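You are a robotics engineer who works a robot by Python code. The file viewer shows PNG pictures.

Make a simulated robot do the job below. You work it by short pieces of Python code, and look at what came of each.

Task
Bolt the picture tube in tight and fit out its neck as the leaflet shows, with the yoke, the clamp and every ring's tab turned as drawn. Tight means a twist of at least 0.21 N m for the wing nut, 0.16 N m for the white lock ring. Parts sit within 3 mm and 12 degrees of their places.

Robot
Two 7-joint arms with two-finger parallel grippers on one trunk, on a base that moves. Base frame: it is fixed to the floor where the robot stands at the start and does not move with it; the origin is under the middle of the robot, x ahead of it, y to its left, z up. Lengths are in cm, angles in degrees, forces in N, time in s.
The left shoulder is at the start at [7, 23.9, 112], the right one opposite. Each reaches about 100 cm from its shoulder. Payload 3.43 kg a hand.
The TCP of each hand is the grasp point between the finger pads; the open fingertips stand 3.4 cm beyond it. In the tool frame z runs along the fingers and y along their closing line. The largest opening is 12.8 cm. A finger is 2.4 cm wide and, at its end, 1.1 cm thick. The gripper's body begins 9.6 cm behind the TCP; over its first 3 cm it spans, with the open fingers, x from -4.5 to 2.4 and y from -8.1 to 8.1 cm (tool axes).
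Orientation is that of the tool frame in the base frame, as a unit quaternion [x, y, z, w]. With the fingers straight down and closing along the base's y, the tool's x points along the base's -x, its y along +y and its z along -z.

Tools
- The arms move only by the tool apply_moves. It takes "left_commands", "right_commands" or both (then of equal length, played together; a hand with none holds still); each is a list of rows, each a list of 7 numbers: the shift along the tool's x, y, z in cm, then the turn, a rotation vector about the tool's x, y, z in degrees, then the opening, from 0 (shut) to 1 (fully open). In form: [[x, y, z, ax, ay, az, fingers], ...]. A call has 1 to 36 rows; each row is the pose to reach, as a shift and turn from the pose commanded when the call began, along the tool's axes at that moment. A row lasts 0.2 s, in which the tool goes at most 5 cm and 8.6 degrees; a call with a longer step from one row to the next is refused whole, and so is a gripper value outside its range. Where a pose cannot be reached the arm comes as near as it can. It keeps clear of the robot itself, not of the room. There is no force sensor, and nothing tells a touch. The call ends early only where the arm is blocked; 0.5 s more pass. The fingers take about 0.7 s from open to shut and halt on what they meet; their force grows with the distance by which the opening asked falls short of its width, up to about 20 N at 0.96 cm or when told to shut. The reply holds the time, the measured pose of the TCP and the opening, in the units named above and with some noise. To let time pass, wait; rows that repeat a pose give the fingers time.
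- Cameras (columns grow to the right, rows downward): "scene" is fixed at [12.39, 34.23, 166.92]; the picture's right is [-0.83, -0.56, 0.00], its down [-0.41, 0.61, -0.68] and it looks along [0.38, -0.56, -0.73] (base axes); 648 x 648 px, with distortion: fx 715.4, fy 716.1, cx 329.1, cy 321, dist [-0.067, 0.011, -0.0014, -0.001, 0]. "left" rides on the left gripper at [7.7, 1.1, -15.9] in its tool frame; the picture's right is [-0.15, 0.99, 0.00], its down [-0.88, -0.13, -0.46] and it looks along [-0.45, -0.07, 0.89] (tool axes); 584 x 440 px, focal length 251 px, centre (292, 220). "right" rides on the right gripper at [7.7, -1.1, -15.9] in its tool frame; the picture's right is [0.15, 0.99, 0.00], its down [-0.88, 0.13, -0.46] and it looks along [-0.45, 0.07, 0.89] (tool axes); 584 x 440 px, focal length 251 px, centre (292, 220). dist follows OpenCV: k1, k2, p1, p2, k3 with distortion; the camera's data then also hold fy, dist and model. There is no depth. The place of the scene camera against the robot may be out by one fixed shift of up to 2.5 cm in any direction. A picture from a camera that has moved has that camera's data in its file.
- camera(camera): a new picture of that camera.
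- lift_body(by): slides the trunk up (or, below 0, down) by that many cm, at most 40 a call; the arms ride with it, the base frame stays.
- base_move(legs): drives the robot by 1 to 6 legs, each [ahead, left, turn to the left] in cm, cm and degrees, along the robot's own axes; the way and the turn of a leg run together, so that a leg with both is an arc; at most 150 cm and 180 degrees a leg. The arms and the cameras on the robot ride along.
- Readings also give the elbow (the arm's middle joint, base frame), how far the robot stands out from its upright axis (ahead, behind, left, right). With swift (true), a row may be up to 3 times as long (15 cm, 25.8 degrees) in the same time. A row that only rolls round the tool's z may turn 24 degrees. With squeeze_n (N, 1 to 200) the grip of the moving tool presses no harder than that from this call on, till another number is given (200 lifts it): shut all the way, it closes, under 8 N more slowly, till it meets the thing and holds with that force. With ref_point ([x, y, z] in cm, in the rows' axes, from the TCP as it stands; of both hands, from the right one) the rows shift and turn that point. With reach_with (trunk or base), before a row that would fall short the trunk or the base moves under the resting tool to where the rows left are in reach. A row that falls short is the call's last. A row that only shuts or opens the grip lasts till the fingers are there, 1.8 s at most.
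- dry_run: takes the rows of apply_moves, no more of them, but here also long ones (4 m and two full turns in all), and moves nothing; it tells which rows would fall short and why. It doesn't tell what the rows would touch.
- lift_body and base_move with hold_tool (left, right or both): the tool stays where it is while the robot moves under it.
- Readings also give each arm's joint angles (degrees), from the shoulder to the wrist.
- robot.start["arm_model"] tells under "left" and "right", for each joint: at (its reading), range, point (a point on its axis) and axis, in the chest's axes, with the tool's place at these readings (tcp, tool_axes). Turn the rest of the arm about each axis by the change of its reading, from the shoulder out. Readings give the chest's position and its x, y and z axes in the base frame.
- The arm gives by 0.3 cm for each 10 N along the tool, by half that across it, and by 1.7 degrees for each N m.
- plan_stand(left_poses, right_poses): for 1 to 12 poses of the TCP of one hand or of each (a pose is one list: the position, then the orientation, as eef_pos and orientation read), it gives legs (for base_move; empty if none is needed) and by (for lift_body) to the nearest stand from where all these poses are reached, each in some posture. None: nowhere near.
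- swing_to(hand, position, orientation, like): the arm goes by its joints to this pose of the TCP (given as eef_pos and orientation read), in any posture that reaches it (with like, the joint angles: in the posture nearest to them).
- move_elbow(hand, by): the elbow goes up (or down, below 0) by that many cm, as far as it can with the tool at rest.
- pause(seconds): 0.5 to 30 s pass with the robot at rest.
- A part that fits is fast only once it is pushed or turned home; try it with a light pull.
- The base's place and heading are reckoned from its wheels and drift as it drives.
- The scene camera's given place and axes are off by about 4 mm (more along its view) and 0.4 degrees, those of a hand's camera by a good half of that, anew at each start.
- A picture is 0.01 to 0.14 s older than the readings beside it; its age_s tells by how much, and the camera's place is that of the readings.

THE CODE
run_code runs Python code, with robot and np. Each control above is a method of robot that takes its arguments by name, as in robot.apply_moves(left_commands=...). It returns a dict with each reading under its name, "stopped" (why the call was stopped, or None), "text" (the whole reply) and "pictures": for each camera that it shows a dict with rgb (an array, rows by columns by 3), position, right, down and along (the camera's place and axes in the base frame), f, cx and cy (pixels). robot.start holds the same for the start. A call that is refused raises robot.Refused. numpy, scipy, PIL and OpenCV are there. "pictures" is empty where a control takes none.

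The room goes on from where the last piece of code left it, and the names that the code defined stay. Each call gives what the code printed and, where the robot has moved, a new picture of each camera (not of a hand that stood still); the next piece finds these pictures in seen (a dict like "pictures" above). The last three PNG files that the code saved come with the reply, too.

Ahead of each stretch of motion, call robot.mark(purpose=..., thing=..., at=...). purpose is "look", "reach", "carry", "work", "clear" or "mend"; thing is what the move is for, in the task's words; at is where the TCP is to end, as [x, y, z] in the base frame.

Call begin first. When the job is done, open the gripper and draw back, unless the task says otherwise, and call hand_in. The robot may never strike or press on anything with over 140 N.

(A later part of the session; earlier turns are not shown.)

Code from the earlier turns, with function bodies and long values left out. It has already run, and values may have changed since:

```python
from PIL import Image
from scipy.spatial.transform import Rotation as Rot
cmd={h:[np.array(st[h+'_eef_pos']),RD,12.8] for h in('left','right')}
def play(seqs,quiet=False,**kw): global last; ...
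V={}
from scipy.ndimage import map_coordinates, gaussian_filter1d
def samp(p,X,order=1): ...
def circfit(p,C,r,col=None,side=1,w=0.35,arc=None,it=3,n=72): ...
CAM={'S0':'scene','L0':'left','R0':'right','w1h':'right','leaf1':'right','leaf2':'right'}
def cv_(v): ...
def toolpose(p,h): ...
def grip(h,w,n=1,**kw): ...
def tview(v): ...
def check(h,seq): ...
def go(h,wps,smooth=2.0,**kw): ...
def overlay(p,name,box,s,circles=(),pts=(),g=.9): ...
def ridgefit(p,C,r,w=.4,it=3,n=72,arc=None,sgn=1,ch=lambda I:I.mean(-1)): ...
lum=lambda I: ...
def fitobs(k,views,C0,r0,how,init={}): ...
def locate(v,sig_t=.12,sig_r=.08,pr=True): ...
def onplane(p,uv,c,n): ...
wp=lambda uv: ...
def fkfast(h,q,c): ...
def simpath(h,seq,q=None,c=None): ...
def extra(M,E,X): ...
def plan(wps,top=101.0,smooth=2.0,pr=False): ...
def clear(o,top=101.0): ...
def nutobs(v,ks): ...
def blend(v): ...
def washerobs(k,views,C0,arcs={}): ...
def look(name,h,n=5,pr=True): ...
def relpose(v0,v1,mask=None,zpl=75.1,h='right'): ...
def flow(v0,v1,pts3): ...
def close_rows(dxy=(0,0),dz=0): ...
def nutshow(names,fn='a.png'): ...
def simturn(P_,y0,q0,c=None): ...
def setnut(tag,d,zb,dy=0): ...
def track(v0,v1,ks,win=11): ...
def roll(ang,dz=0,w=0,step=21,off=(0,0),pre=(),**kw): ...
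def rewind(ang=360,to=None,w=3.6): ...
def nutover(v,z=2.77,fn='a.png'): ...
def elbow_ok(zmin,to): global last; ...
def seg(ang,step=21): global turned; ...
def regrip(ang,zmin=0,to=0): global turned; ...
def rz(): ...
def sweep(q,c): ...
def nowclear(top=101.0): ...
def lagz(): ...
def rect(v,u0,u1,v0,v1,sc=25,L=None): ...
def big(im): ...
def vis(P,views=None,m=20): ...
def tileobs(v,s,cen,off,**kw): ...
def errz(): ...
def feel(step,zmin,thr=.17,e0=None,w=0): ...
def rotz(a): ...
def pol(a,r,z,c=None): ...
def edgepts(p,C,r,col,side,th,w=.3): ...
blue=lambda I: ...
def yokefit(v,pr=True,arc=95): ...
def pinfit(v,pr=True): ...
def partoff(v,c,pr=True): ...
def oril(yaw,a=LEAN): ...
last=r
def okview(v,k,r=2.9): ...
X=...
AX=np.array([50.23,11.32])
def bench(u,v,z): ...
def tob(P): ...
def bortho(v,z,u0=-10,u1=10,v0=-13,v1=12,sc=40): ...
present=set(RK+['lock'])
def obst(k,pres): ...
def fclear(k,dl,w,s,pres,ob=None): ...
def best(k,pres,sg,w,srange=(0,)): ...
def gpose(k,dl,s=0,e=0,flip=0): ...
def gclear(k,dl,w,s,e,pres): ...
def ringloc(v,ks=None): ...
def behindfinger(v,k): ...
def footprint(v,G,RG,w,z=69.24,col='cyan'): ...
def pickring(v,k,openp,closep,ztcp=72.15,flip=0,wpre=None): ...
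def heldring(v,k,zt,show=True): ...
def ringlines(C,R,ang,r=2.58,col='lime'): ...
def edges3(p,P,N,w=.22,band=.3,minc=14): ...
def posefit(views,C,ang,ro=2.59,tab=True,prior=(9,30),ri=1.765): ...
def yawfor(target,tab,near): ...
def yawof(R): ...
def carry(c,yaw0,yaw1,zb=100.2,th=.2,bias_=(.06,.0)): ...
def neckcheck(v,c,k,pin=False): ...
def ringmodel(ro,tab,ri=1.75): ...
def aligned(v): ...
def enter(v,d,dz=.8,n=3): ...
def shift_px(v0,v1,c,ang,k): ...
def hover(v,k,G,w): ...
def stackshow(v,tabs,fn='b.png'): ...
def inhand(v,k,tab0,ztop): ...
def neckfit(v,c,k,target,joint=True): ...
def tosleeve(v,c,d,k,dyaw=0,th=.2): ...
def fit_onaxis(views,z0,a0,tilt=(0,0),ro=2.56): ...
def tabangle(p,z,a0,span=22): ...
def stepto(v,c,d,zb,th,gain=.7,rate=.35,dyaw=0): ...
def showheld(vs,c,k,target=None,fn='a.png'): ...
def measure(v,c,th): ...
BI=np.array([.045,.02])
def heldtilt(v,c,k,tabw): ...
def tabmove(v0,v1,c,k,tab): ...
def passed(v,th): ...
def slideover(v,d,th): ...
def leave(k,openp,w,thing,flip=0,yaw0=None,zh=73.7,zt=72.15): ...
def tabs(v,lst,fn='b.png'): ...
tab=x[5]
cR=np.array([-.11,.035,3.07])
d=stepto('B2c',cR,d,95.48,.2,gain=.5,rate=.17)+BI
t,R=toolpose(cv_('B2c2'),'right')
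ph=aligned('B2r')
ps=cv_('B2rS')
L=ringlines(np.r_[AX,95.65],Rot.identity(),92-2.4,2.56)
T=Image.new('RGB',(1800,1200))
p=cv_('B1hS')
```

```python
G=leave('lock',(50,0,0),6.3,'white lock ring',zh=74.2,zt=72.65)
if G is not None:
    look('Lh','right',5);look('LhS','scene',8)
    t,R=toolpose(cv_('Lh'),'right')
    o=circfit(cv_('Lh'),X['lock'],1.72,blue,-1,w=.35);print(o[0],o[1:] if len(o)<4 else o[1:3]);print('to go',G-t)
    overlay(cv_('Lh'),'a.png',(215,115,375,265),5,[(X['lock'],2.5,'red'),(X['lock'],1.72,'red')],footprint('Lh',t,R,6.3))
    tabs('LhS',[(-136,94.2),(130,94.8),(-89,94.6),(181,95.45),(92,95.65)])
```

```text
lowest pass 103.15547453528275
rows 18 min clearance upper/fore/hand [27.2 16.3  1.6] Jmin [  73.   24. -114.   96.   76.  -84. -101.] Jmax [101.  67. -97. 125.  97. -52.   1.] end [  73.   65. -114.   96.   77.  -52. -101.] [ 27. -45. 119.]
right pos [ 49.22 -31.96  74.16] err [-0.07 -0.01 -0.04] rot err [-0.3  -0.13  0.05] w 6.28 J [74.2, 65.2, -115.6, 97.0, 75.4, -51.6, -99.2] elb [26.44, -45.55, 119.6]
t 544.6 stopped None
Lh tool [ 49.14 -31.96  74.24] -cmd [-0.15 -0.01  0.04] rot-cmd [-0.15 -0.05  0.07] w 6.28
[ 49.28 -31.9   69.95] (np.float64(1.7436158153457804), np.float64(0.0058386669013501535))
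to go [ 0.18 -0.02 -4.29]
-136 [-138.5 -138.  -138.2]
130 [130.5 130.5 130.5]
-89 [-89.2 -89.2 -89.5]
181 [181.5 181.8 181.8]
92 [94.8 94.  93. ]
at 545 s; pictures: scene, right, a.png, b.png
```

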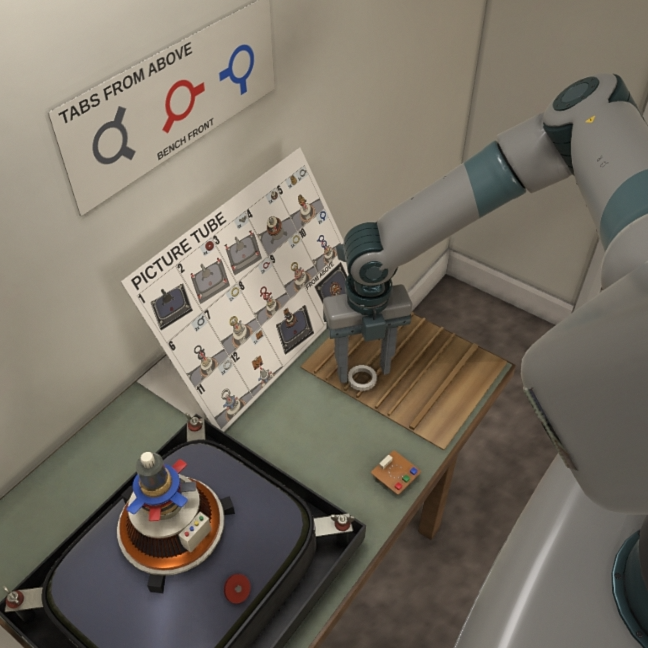

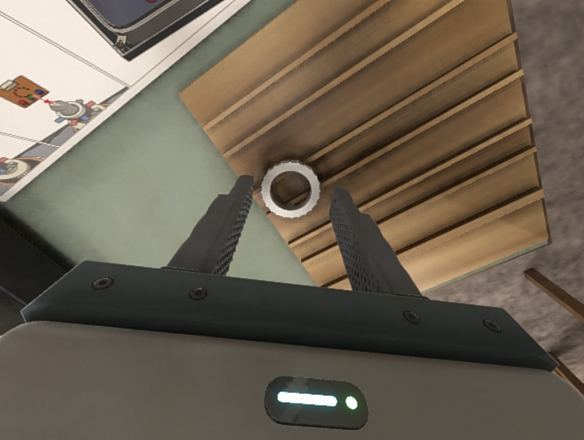

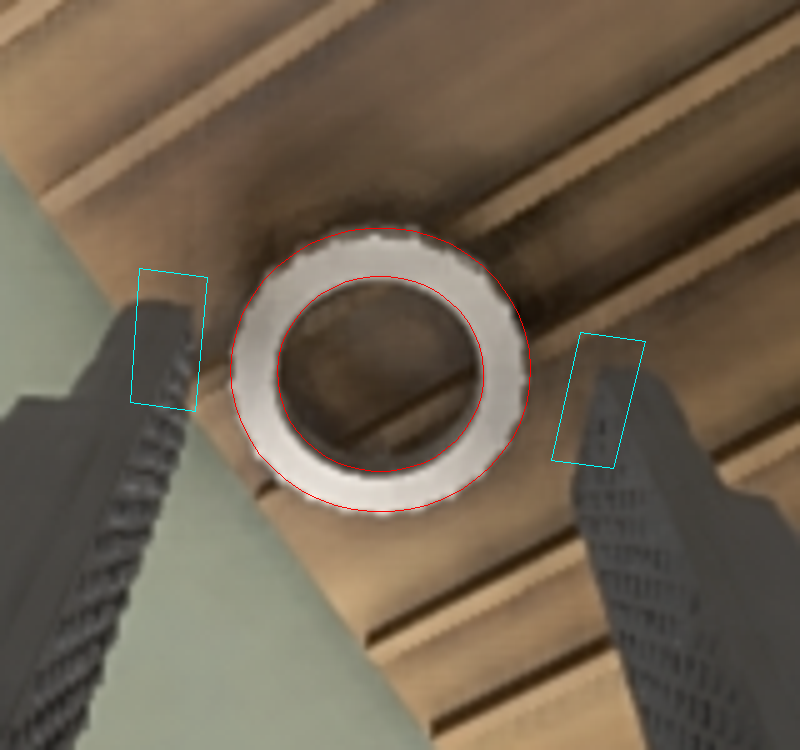

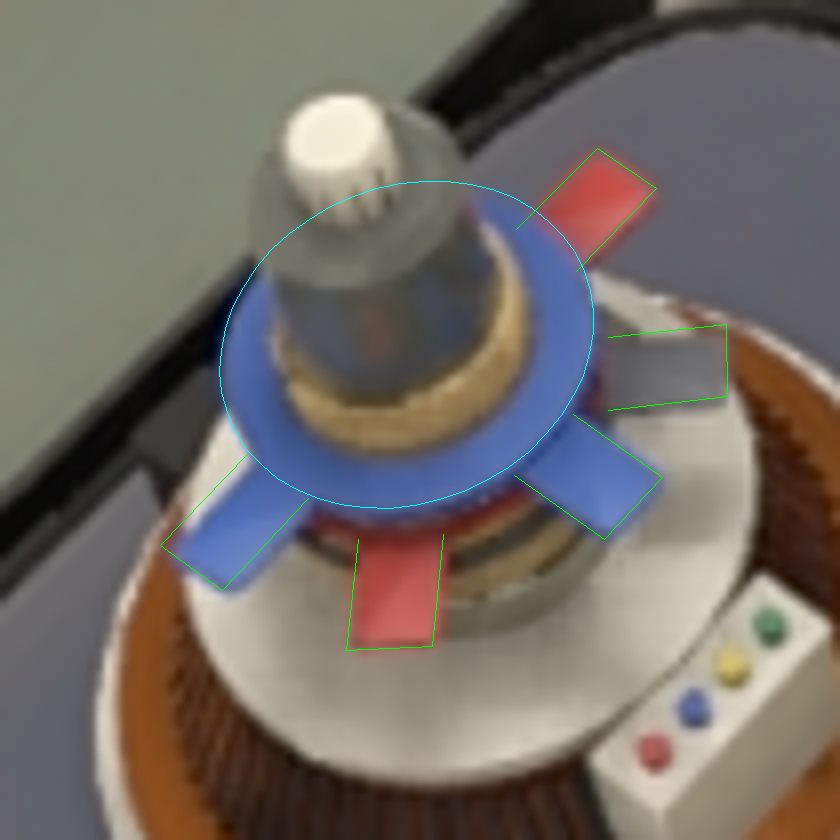

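```python
p0,R0,_=cmd['right'];dd=o[0]-t
P=np.r_[p0[:2]+dd[:2]*.8,72.63]
go('right',[(P,R0,6.3,1.0)],1)
if errz()<.3:
    play({'right':[(P,R0,0)]})
    look('Lg','right',6);t,R=toolpose(cv_('Lg'),'right');tv=tview('Lg');zt=t[2]-69.95
    o=circfit(tv,np.array([0,0,zt]),1.73,blue,-1,w=.35);print(o[0],o[1:3],zt)
    cL=o[0].copy()
    overlay(tv,'a.png',(235,135,355,255),7,[(cL,1.74,'red'),(cL,2.5,'red')],[],g=.9)
```

```text
right pos [ 49.43 -31.84  72.65] err [0.03 0.07 0.02] rot err [-0.26 -0.02  0.05] w 6.28 J [72.5, 63.8, -115.5, 94.9, 75.4, -50.1, -99.4] elb [27.17, -45.05, 118.4]
t 545.6 stopped None
right pos [ 49.5  -31.68  72.67] err [0.1  0.23 0.04] rot err [-0.26 -0.02  0.05] w 4.61 J [72.5, 63.8, -115.4, 94.9, 75.4, -50.2, -99.3] elb [27.03, -44.83, 118.56]
t 546.6 stopped None
Lg tool [ 49.35 -31.76  72.71] -cmd [-0.05  0.15  0.08] rot-cmd [-0.21  0.    0.07] w 4.61
[-0.03  0.03  2.76] (np.float64(1.748084809255623), np.float64(0.0059126999011690495)) 2.761527140218007
at 547 s; pictures: scene, right, a.png
```

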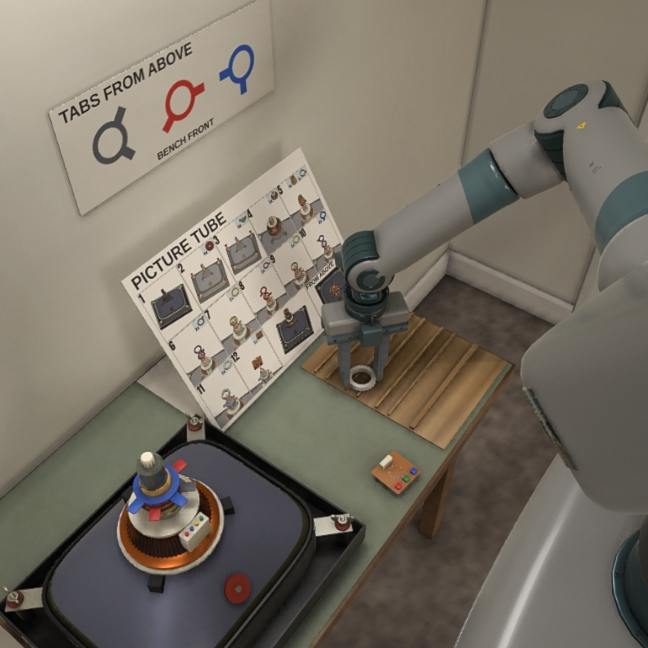

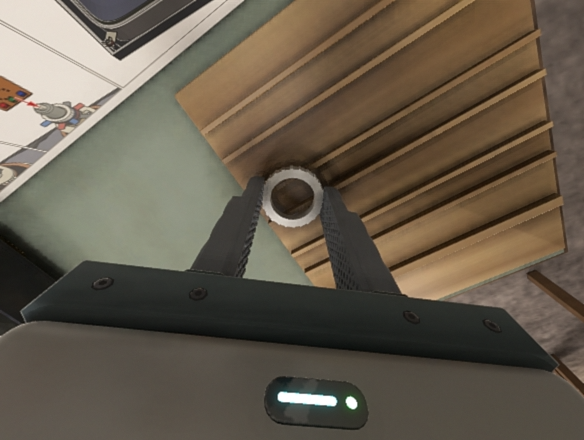

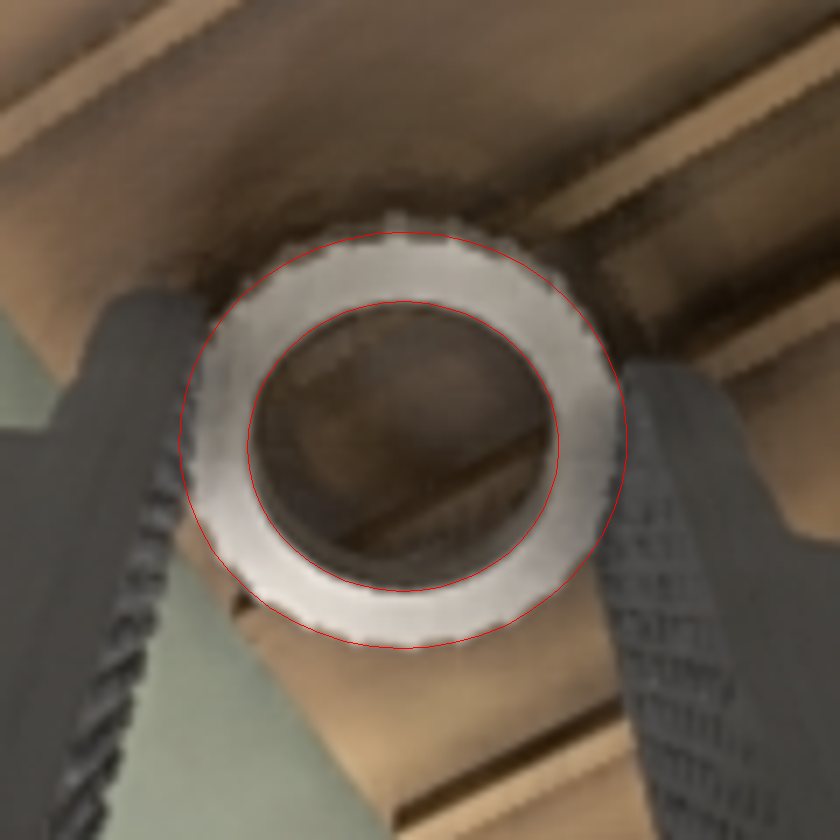

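```python
present.discard('lock');cR=np.array([-.04,.03,2.77])
robot.mark(purpose='carry',thing='white lock ring',at=[AX[0],AX[1],100.0])
r=carry(cR,137.6,240,zb=100.0,th=.9,bias_=(.1,.03))
if r is not None:
    look('Ln','right',6);look('LnS','scene',5)
    tv=tview('Ln');o=circfit(tv,cR,1.73,blue,-1,w=.35);print(o[0],o[1:3])
    d=partoff('Ln',cR)+BI
    ph=aligned('Ln');t,R=toolpose(ph,'right');C=t+R.apply(cR)
    T=Image.new('RGB',(1400,700));T.paste(overlay(cv_('LnS'),None,(100,412,200,512),7,[(C,1.74,'red'),(C,2.5,'red')],[],g=.8),(0,0));T.paste(overlay(ph,None,(222,115,362,255),5,[(C,1.74,'red'),(C,2.5,'red')],[],g=.8),(700,0));T.save('a.png')
```

```text
lowest pass 102.03024534999692
rows 18 min clearance upper/fore/hand [30.  20.3  1.1] Jmin [  73.   24. -115.   95.   76.  -82. -150.] Jmax [ 103.   68.  -99.  126.   98.  -51. -101.] end [  99.   24. -100.  115.   95.  -80. -150.] [ 47. -22. 133.]
right pos [ 50.19  11.34 103.63] err [-0.13 -0.06 -0.04] rot err [-0.21  0.14  0.16] w 4.61 J [99.3, 23.7, -99.7, 115.7, 95.1, -80.9, -149.2] elb [46.99, -21.94, 132.39]
t 551.3 stopped None
Ln tool [ 50.14  11.38 103.68] -cmd [-0.18 -0.02  0.01] rot-cmd [0.01 0.17 0.1 ] w 4.61
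[-0.05  0.03  2.77] (np.float64(1.7481566059665024), np.float64(0.008860632123153356))
Ln disc [-0.11  0.04] r 4.12 e 0.007 n 54
Ln rim [-0.13  0.  ] r 6.43 e 0.010 n 58
Ln need shift [-0.03  0.02] part z 100.91
at 551 s; pictures: scene, right, a.png
```

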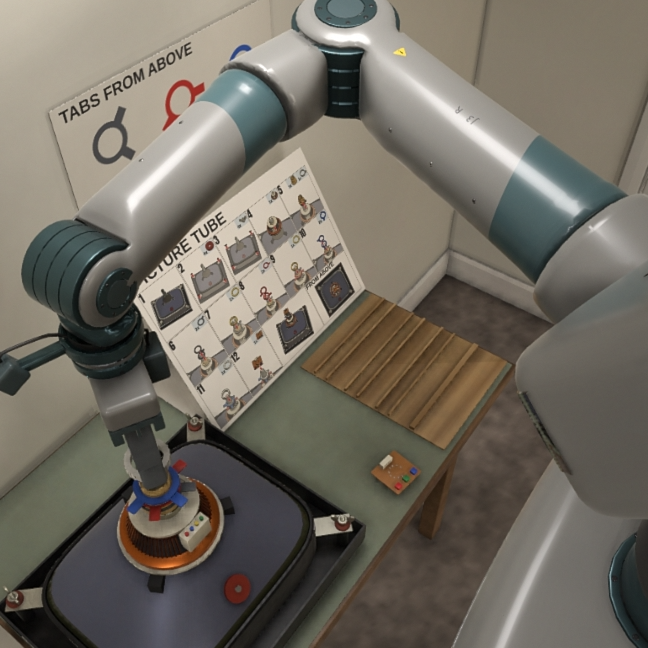

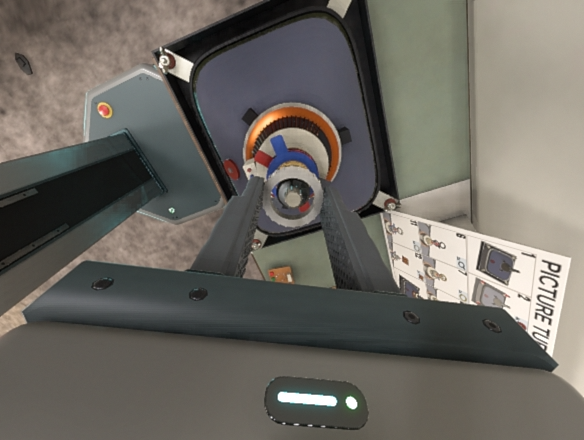

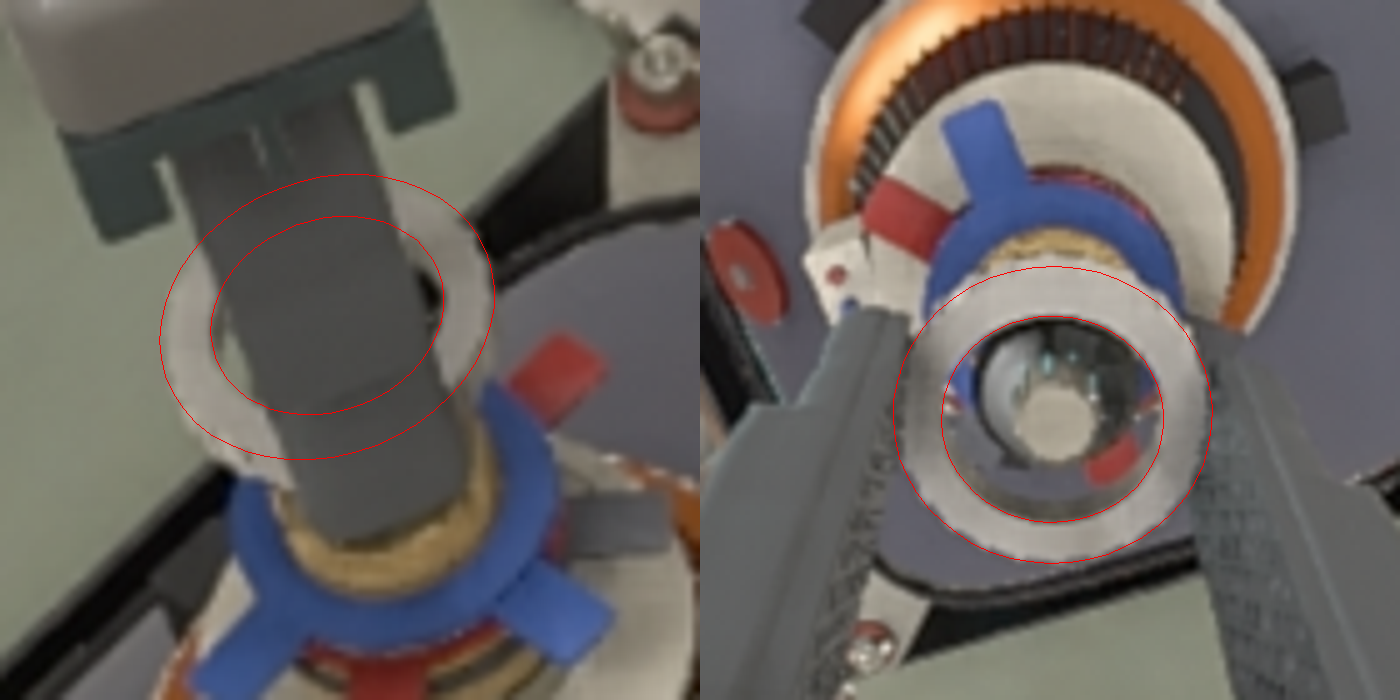

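```python
cR=np.array([-.045,.03,2.77])
d=stepto('La',cR,d,96.9,.9,gain=.5,rate=.8)+BI
print(d)
```

```text
right pos [ 50.19  11.51 100.5 ] err [-0.14  0.09 -0.13] rot err [-0.21  0.14  0.16] w 4.61 J [96.5, 23.5, -101.4, 115.6, 91.6, -79.5, -148.8] elb [47.18, -21.98, 130.6]
t 552.6 stopped None
La need [-0.07  0.07] underside z 96.80 errz -0.13 w 4.61
[-0.02  0.09]
at 553 s; pictures: scene, right
```

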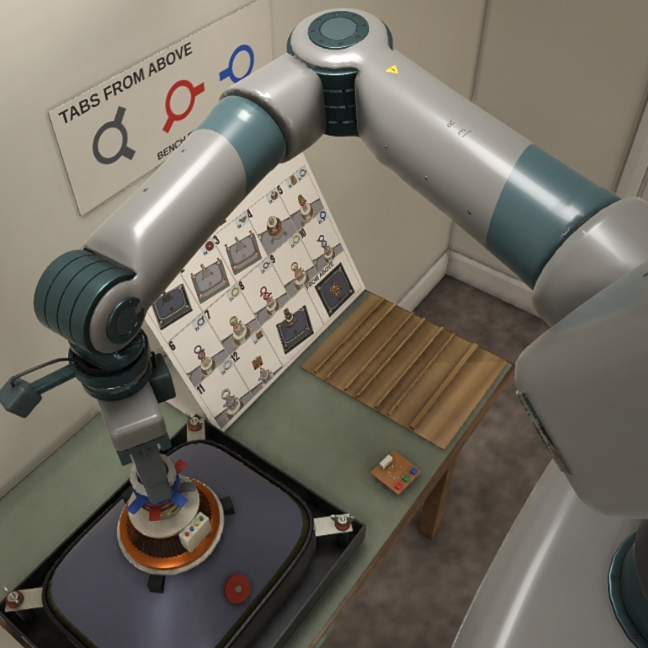

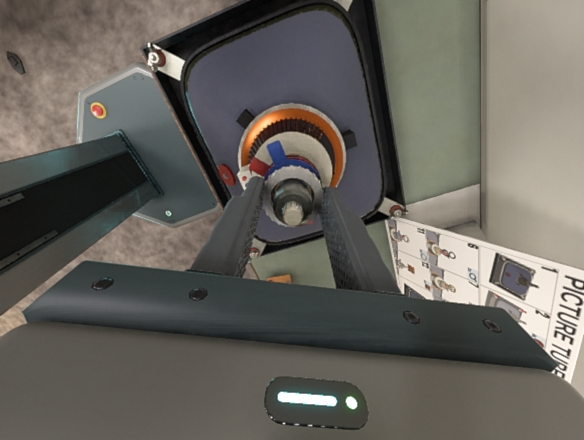

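```python
d=stepto('Lb',cR,d,96.35,.9,gain=.5,rate=.25)+BI
print(d)
if errz()<.08:
    d=stepto('Lc',cR,d,96.05,.9,gain=.4,rate=.15)+BI;print(d)
```

```text
right pos [ 50.29  11.45 100.07] err [-0.03 -0.01 -0.01] rot err [-0.21  0.14  0.16] w 4.6 J [96.0, 23.4, -101.6, 115.4, 91.1, -79.3, -148.7] elb [47.5, -22.22, 130.07]
t 553.5 stopped None
Lb need [-0.08 -0.02] underside z 96.39 errz -0.01 w 4.6
[-0.04 -0.  ]
right pos [50.26 11.42 99.87] err [-0.04 -0.04  0.09] rot err [-0.21  0.14  0.16] w 4.6 J [95.9, 23.3, -101.7, 115.3, 90.9, -79.3, -148.7] elb [47.26, -21.72, 129.9]
t 554.1 stopped None
Lc need [-0.08  0.02] underside z 96.29 errz 0.09 w 4.6
[-0.03  0.04]
at 554 s; pictures: scene, right
```

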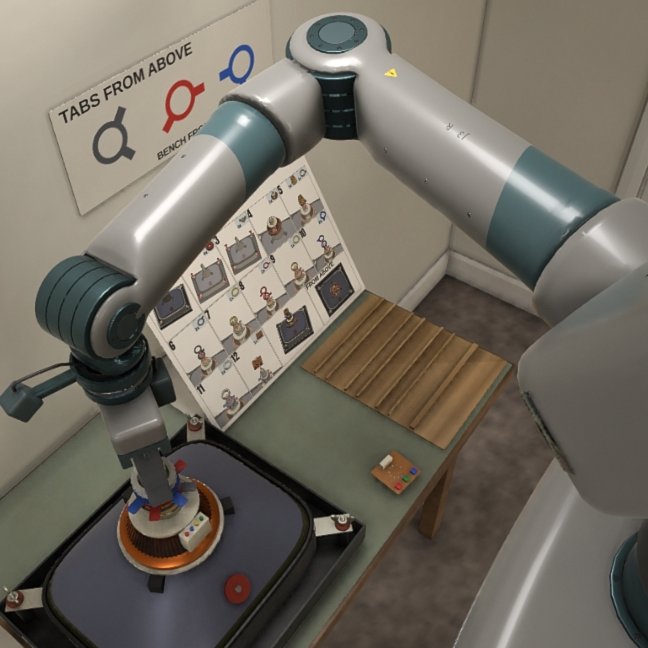

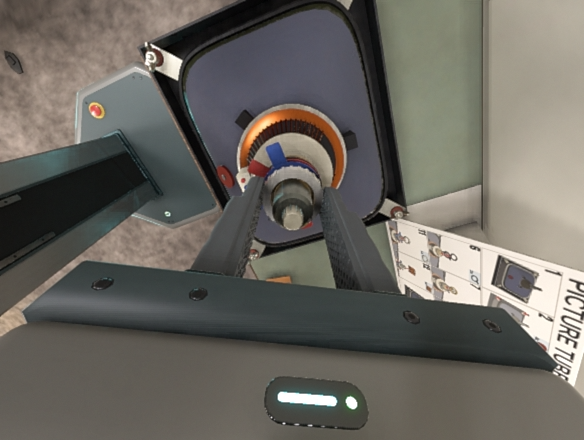

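```python
def lockz(v):
    look(v,'right',6,pr=False);look(v+'S','scene',4)
    t,R=toolpose(cv_(v),'right');o=yokefit(v,False);q=t+R.apply(cR);d=(.6*o['disc']+.4*o['rim'])[:2]-q[:2]
    rz=(R*cmd['right'][1].inv()).as_rotvec(degrees=True)[2]
    print(v,'underside %.2f'%(q[2]-.9),'t-cmd',(t-cmd['right'][0]).round(2),'need',d.round(2),'lag %.2f'%rz,'w',last['right_width'],'yaw %.0f'%yawof(cmd['right'][1]))
    return q[2]-.9
lockz('Lc2')
robot.mark(purpose='work',thing='white lock ring',at=list(cmd['right'][0]-[0,0,.6]))
turnedL=0
roll(300,.1,off=cR[:2]);turnedL+=300
lockz('Ld');nowclear()
```

```text
Lc2 underside 96.29 t-cmd [-0.18 -0.01  0.18] need [-0.08  0.02] lag 0.09 w 4.6 yaw -120
roll 300 pos [50.25 11.49 99.82] err [-0.01  0.06  0.14] rot err [-0.37 -0.18 -0.  ] w 4.57 J3,7 -103.9 151.9 elb z 131.17 None
Ld underside 96.11 t-cmd [-0.05 -0.03  0.1 ] need [-0.11 -0.02] lag 0.09 w 4.57 yaw -60
clear [27.7 16.7  1.5] elb [47.52, -21.62, 131.17] chest z 126.54
at 558 s; pictures: scene, right
```

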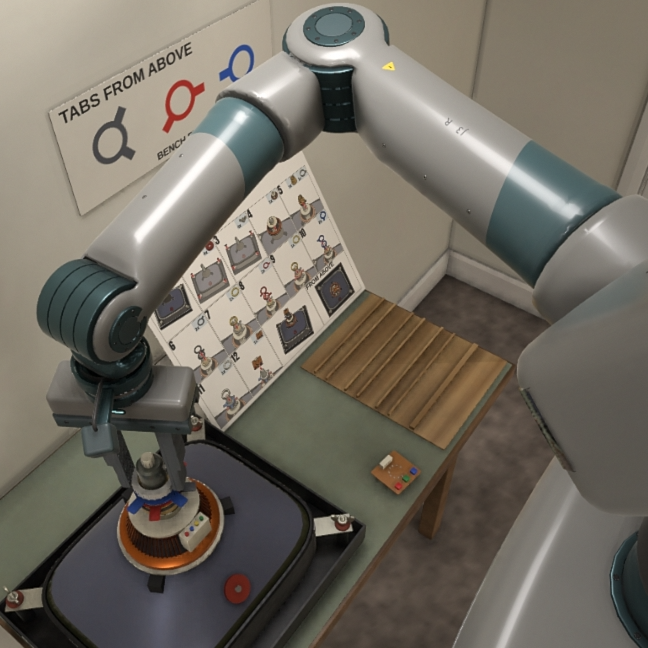

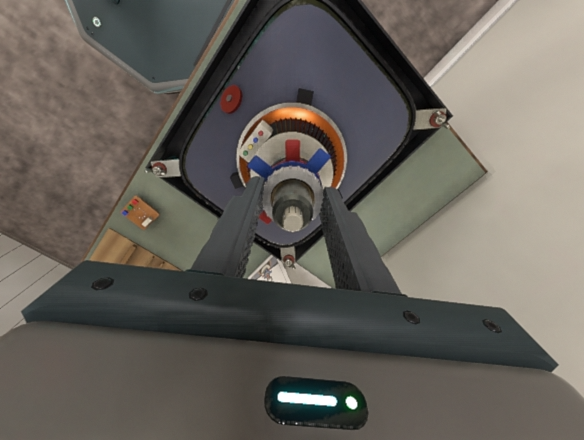

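```python
def lockinhand(v):
    tv=tview(v)
    o=circfit(tv,cR,1.73,blue,-1,w=.3) ;return o[0],o[1:3]
for v in ('La','Lc2','Ld'): print(v,lockinhand(v))
T=Image.new('RGB',(1800,1200))
for i,v in enumerate(('La','Lc2','Ld')):
    T.paste(overlay(tview(v),None,(232,135,352,255),5,[(cR,1.74,'red'),(cR,2.5,'red')],[],g=.9),(600*i,0))
    T.paste(overlay(cv_(v+'S'),None,(108,440,208,540),6,[],[],g=.8),(600*i,600))
T.save('a.png')
```

```text
La (array([-0.02,  0.03,  2.77]), (np.float64(1.744658856545155), np.float64(0.01758590371609714)))
Lc2 (array([-0.01,  0.02,  2.77]), (np.float64(1.714272636541046), np.float64(0.010469891819112842)))
Ld (array([-0.06,  0.03,  2.77]), (np.float64(1.7423124610889975), np.float64(0.00835482082599448)))
at 558 s; pictures: a.png
```

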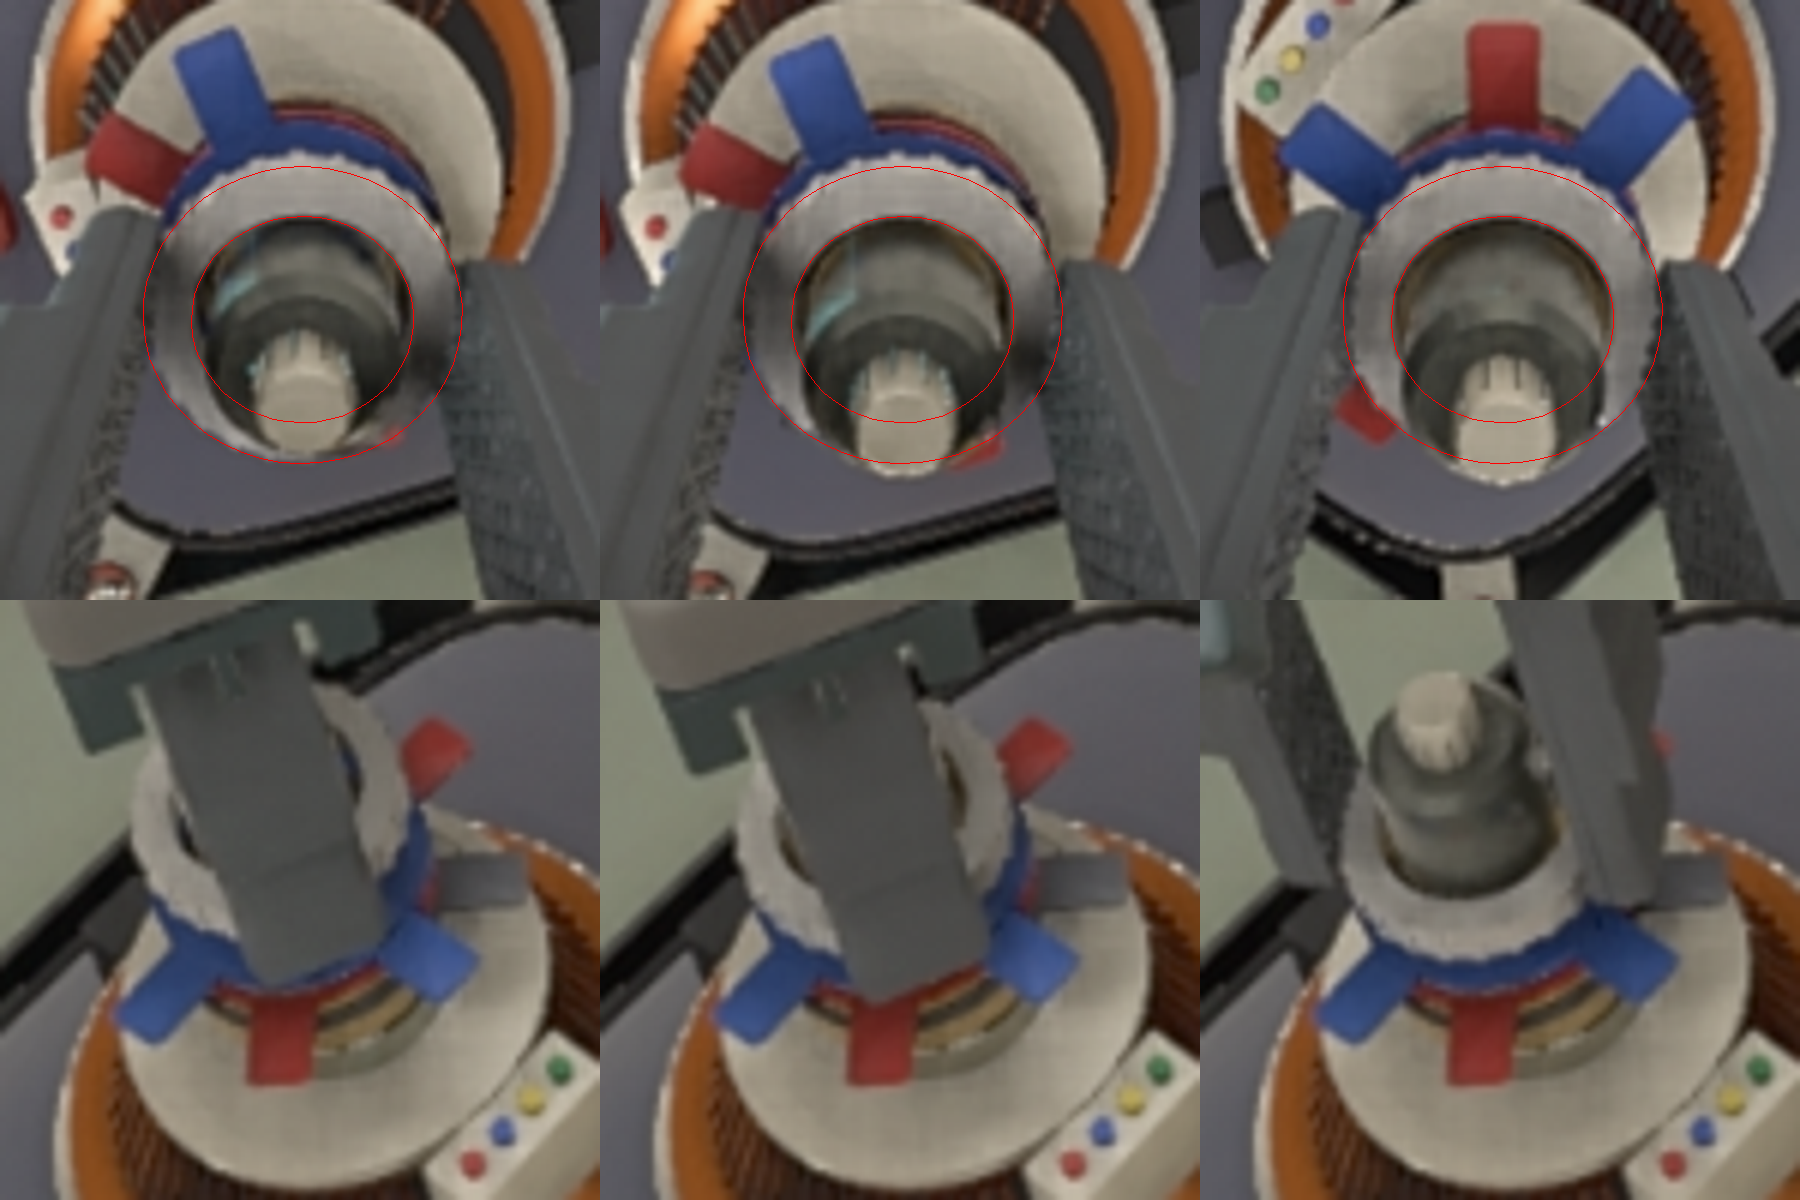

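```python
p=cmd['right'][0]
rewind(300,to=[50.28,11.42,99.85],w=5.9)
play({'right':close_rows()},quiet=True)
z0=lockz('Le');print(lockinhand('Le'))
nowclear()
```

```text
rewind 300 pos [50.1  11.41 99.87] err [-0.18 -0.01  0.02] w 5.87 J3,7 -101.8 -148.2 elb z 130.03 None
Le underside 96.11 t-cmd [-0.2  -0.16 -0.07] need [-0.03  0.08] lag -0.03 w 4.6 yaw -120
(array([0.07, 0.03, 2.77]), (np.float64(1.7100615439338078), np.float64(0.011308673648211642)))
clear [27.3 16.7  1.5] elb [47.67, -21.87, 130.03] chest z 126.23
at 563 s; pictures: scene, right
```

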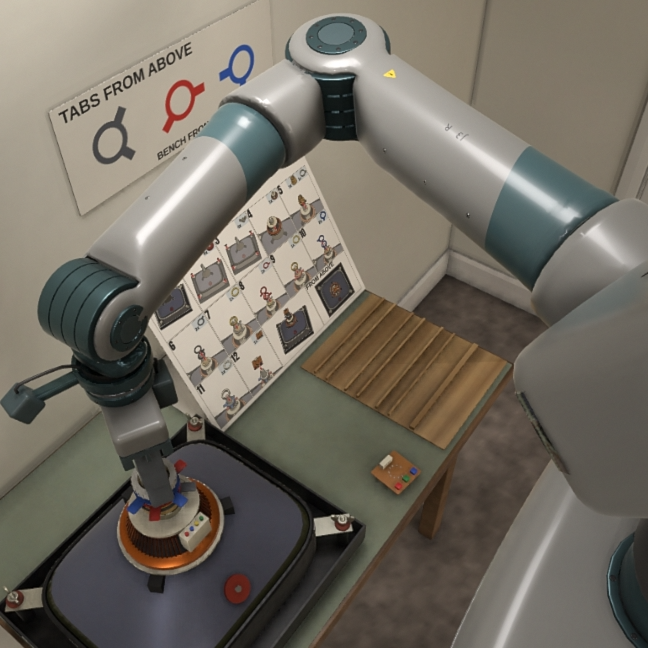

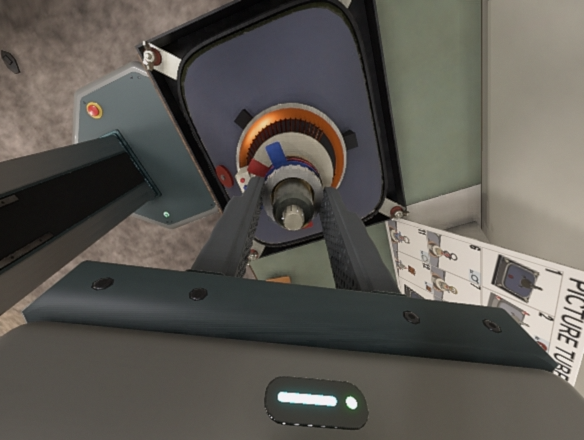

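```python
cR=np.array([.04,.03,2.77])
roll(300,.19,off=cR[:2]);turnedL+=300
z1=lockz('Lf');print(lockinhand('Lf'));nowclear()
ph=aligned('Lf');print([tabangle(ph,z,a) for a,z in ((130,94.8),(181,95.45),(93,95.65))])
T=Image.new('RGB',(1200,1200))
for i,v in enumerate(('Le','Lf')):
    T.paste(overlay(tview(v),None,(232,135,352,255),5,[(cR,1.74,'red')],[],g=.9),(600*i,0))
    T.paste(overlay(cv_(v+'S'),None,(108,440,208,540),6,[],[],g=.8),(600*i,600))
T.save('a.png')
```

```text
roll 300 pos [50.33 11.38 99.58] err [ 0.01 -0.01 -0.08] rot err [-0.31 -0.08  0.25] w 4.6 J3,7 -103.5 151.7 elb z 130.63 None
Lf underside 95.91 t-cmd [-0.08 -0.1  -0.08] need [-0.13 -0.01] lag 0.07 w 4.6 yaw -60
(array([0.05, 0.03, 2.77]), (np.float64(1.7373148891147518), np.float64(0.011193690017796798)))
clear [27.7 16.7  1.4] elb [47.53, -21.76, 130.63] chest z 126.76
[array([128.5, 128.8, 129. ]), array([180.5, 180.8, 181. ]), array([92.5, 92.5, 92.5])]
at 567 s; pictures: scene, right, a.png
```

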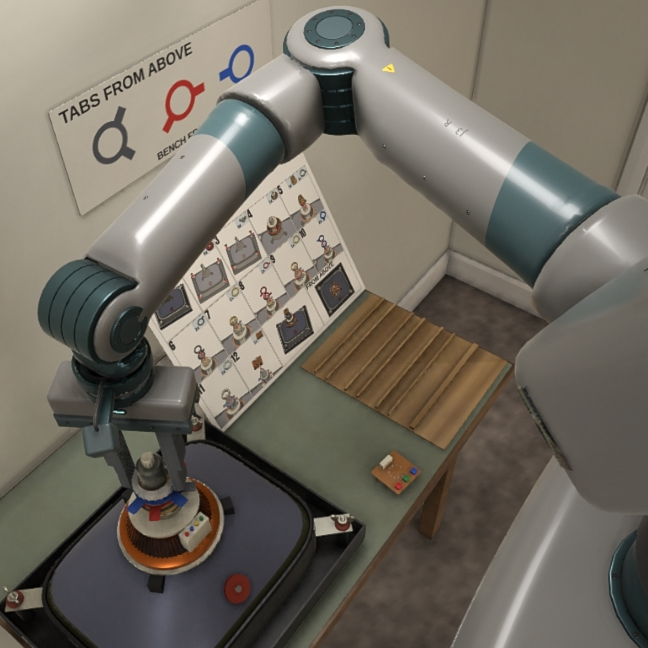

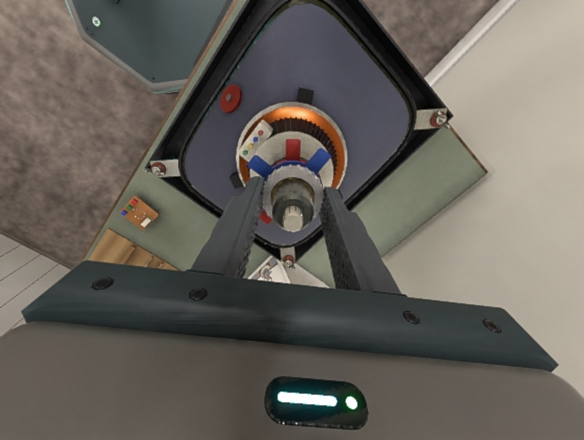

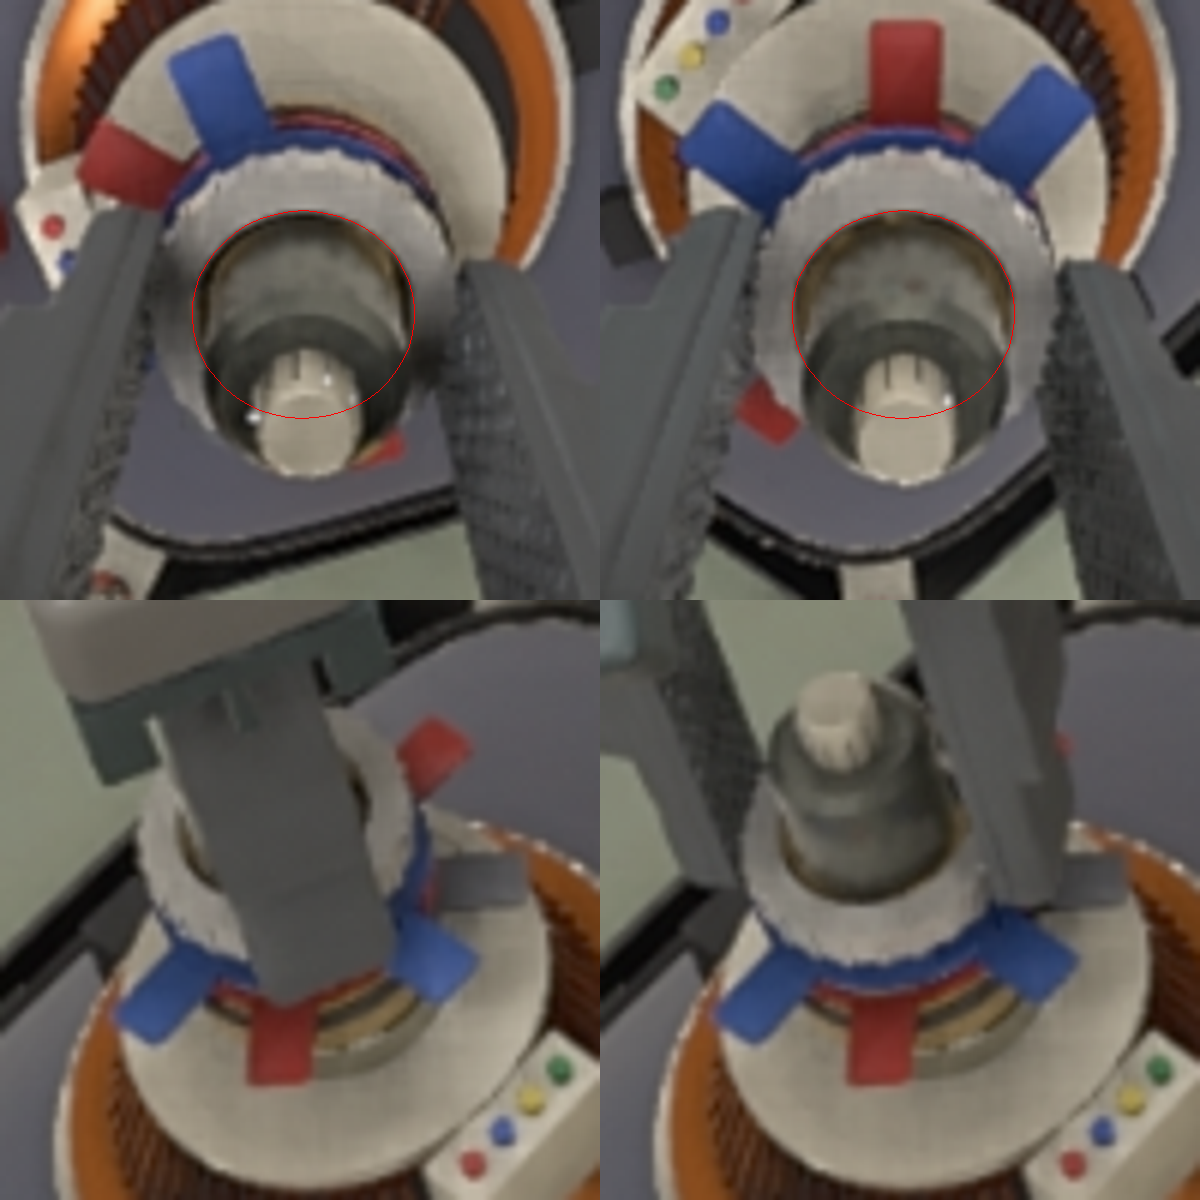

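```python
def lockchk(v):
    z=lockz(v);ps=cv_(v+'S');ph=aligned(v)
    print('   tabs scene',[float(np.median(tabangle(ps,zz,a))) for a,zz in ((93,95.65),(130,94.8),(181,95.45))],'hand',[float(np.median(tabangle(ph,zz,a))) for a,zz in ((93,95.65),(130,94.8),(181,95.45))])
    return (toolpose(cv_(v),'right')[1]*cmd['right'][1].inv()).as_rotvec(degrees=True)[2]
rewind(300,to=[50.29,11.42,99.68],w=5.9)
play({'right':close_rows()},quiet=True,squeeze_n=13)
lockz('Lh2');c=lockinhand('Lh2');print(c);cR=np.array([c[0][0]-.02,.03,2.77])
roll(200,.125,off=cR[:2]);turnedL+=200
lg=lockchk('Li')
```

```text
rewind 300 pos [50.11 11.46 99.59] err [-0.18  0.04 -0.09] w 5.88 J3,7 -102.3 -148.0 elb z 130.11 None
Lh2 underside 95.98 t-cmd [-0.17 -0.09 -0.03] need [-0.1  -0.02] lag -0.15 w 4.62 yaw -120
(array([0.06, 0.02, 2.77]), (np.float64(1.6986044569476493), np.float64(0.015865755059311648)))
roll 200 pos [50.25 11.45 99.4 ] err [-0.14  0.   -0.16] rot err [-0.15  0.07  0.13] w 4.62 J3,7 -103.1 51.5 elb z 130.33 None
Li underside 95.79 t-cmd [-0.11 -0.1  -0.1 ] need [-0.08 -0.05] lag 0.04 w 4.62 yaw 40
   tabs scene [94.8, 130.5, 181.5] hand [92.5, 135.5, 182.5]
at 575 s; pictures: scene, right
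```

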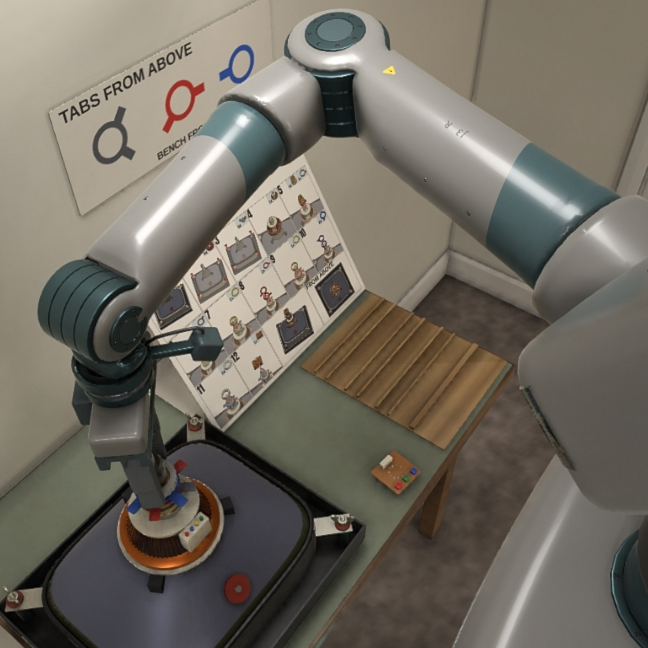

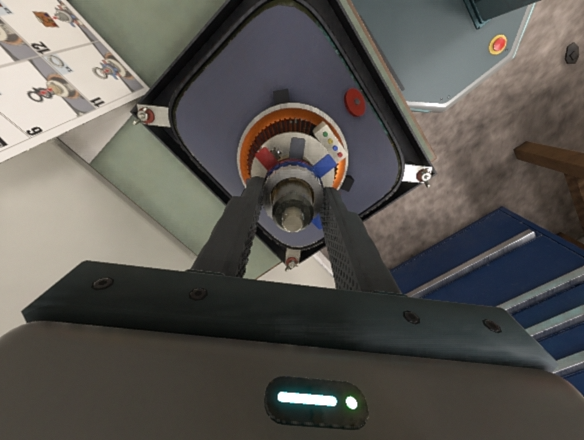

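```python
roll(55,.035,off=cR[:2]);turnedL+=55
lg=lockchk('Lj')
if lg<.35:
    roll(55,.035,off=cR[:2]);turnedL+=55
    lg=lockchk('Lk')
```

```text
roll 55 pos [50.26 11.46 99.37] err [-0.11  0.06 -0.15] rot err [-0.1   0.13  0.18] w 4.62 J3,7 -102.9 106.3 elb z 130.25 None
Lj underside 95.74 t-cmd [-0.13 -0.06 -0.11] need [-0.1  -0.05] lag 0.16 w 4.62 yaw -15
   tabs scene [95.2, 130.2, 181.5] hand [94.0, 129.8, 181.5]
roll 55 pos [50.29 11.39 99.41] err [-0.04 -0.   -0.08] rot err [-0.04 -0.25 -0.05] w 4.62 J3,7 -103.8 162.0 elb z 130.92 None
Lk underside 95.83 t-cmd [-0.13 -0.12  0.01] need [-0.1  -0.06] lag -0.11 w 4.62 yaw -70
   tabs scene [94.8, 130.2, 181.5] hand [92.5, 128.8, 180.8]
at 577 s; pictures: scene, right
```

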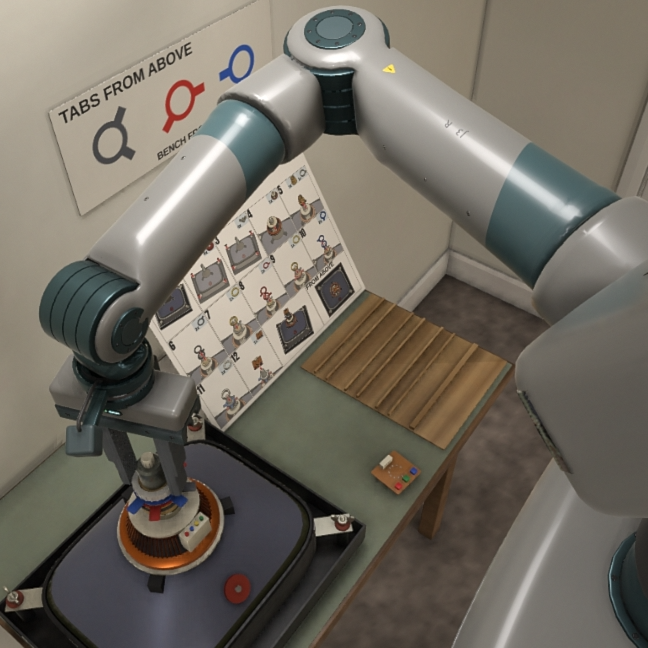

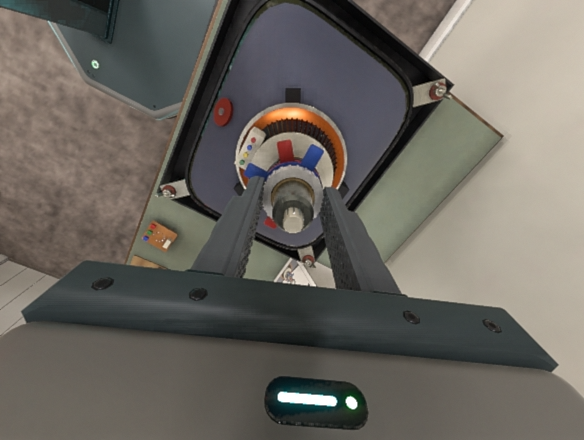

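```python
def topz(v,z0=96.7):
    ps=cv_(v+'S');th=np.radians(np.arange(115,185,3));U=np.c_[np.cos(th),np.sin(th),0*th];zs=np.linspace(-.5,.5,101)
    P=np.r_[AX+BI*0,z0]+1.74*U[:,None,:]+zs[None,:,None]*np.array([0,0,1.])
    I=samp(ps,P,3)[...,2].mean(0);g=-gaussian_filter1d(I,4,order=1);j=np.argmax(g[10:-10])+10
    return z0+zs[j]
print([round(topz(v,z),2) for v,z in (('Ld',97.0),('Lf',96.8),('Lj',96.7),('Lk',96.7))])
T=Image.new('RGB',(1800,900))
for i,v in enumerate(('Ld','Lf','Lk')):
    T.paste(overlay(cv_(v+'S'),None,(128,455,188,530),10,[],[],g=.8),(600*i,0))
T.save('a.png')
```

```text
[np.float64(97.1), np.float64(96.95), np.float64(96.74), np.float64(96.73)]
at 577 s; pictures: a.png
```

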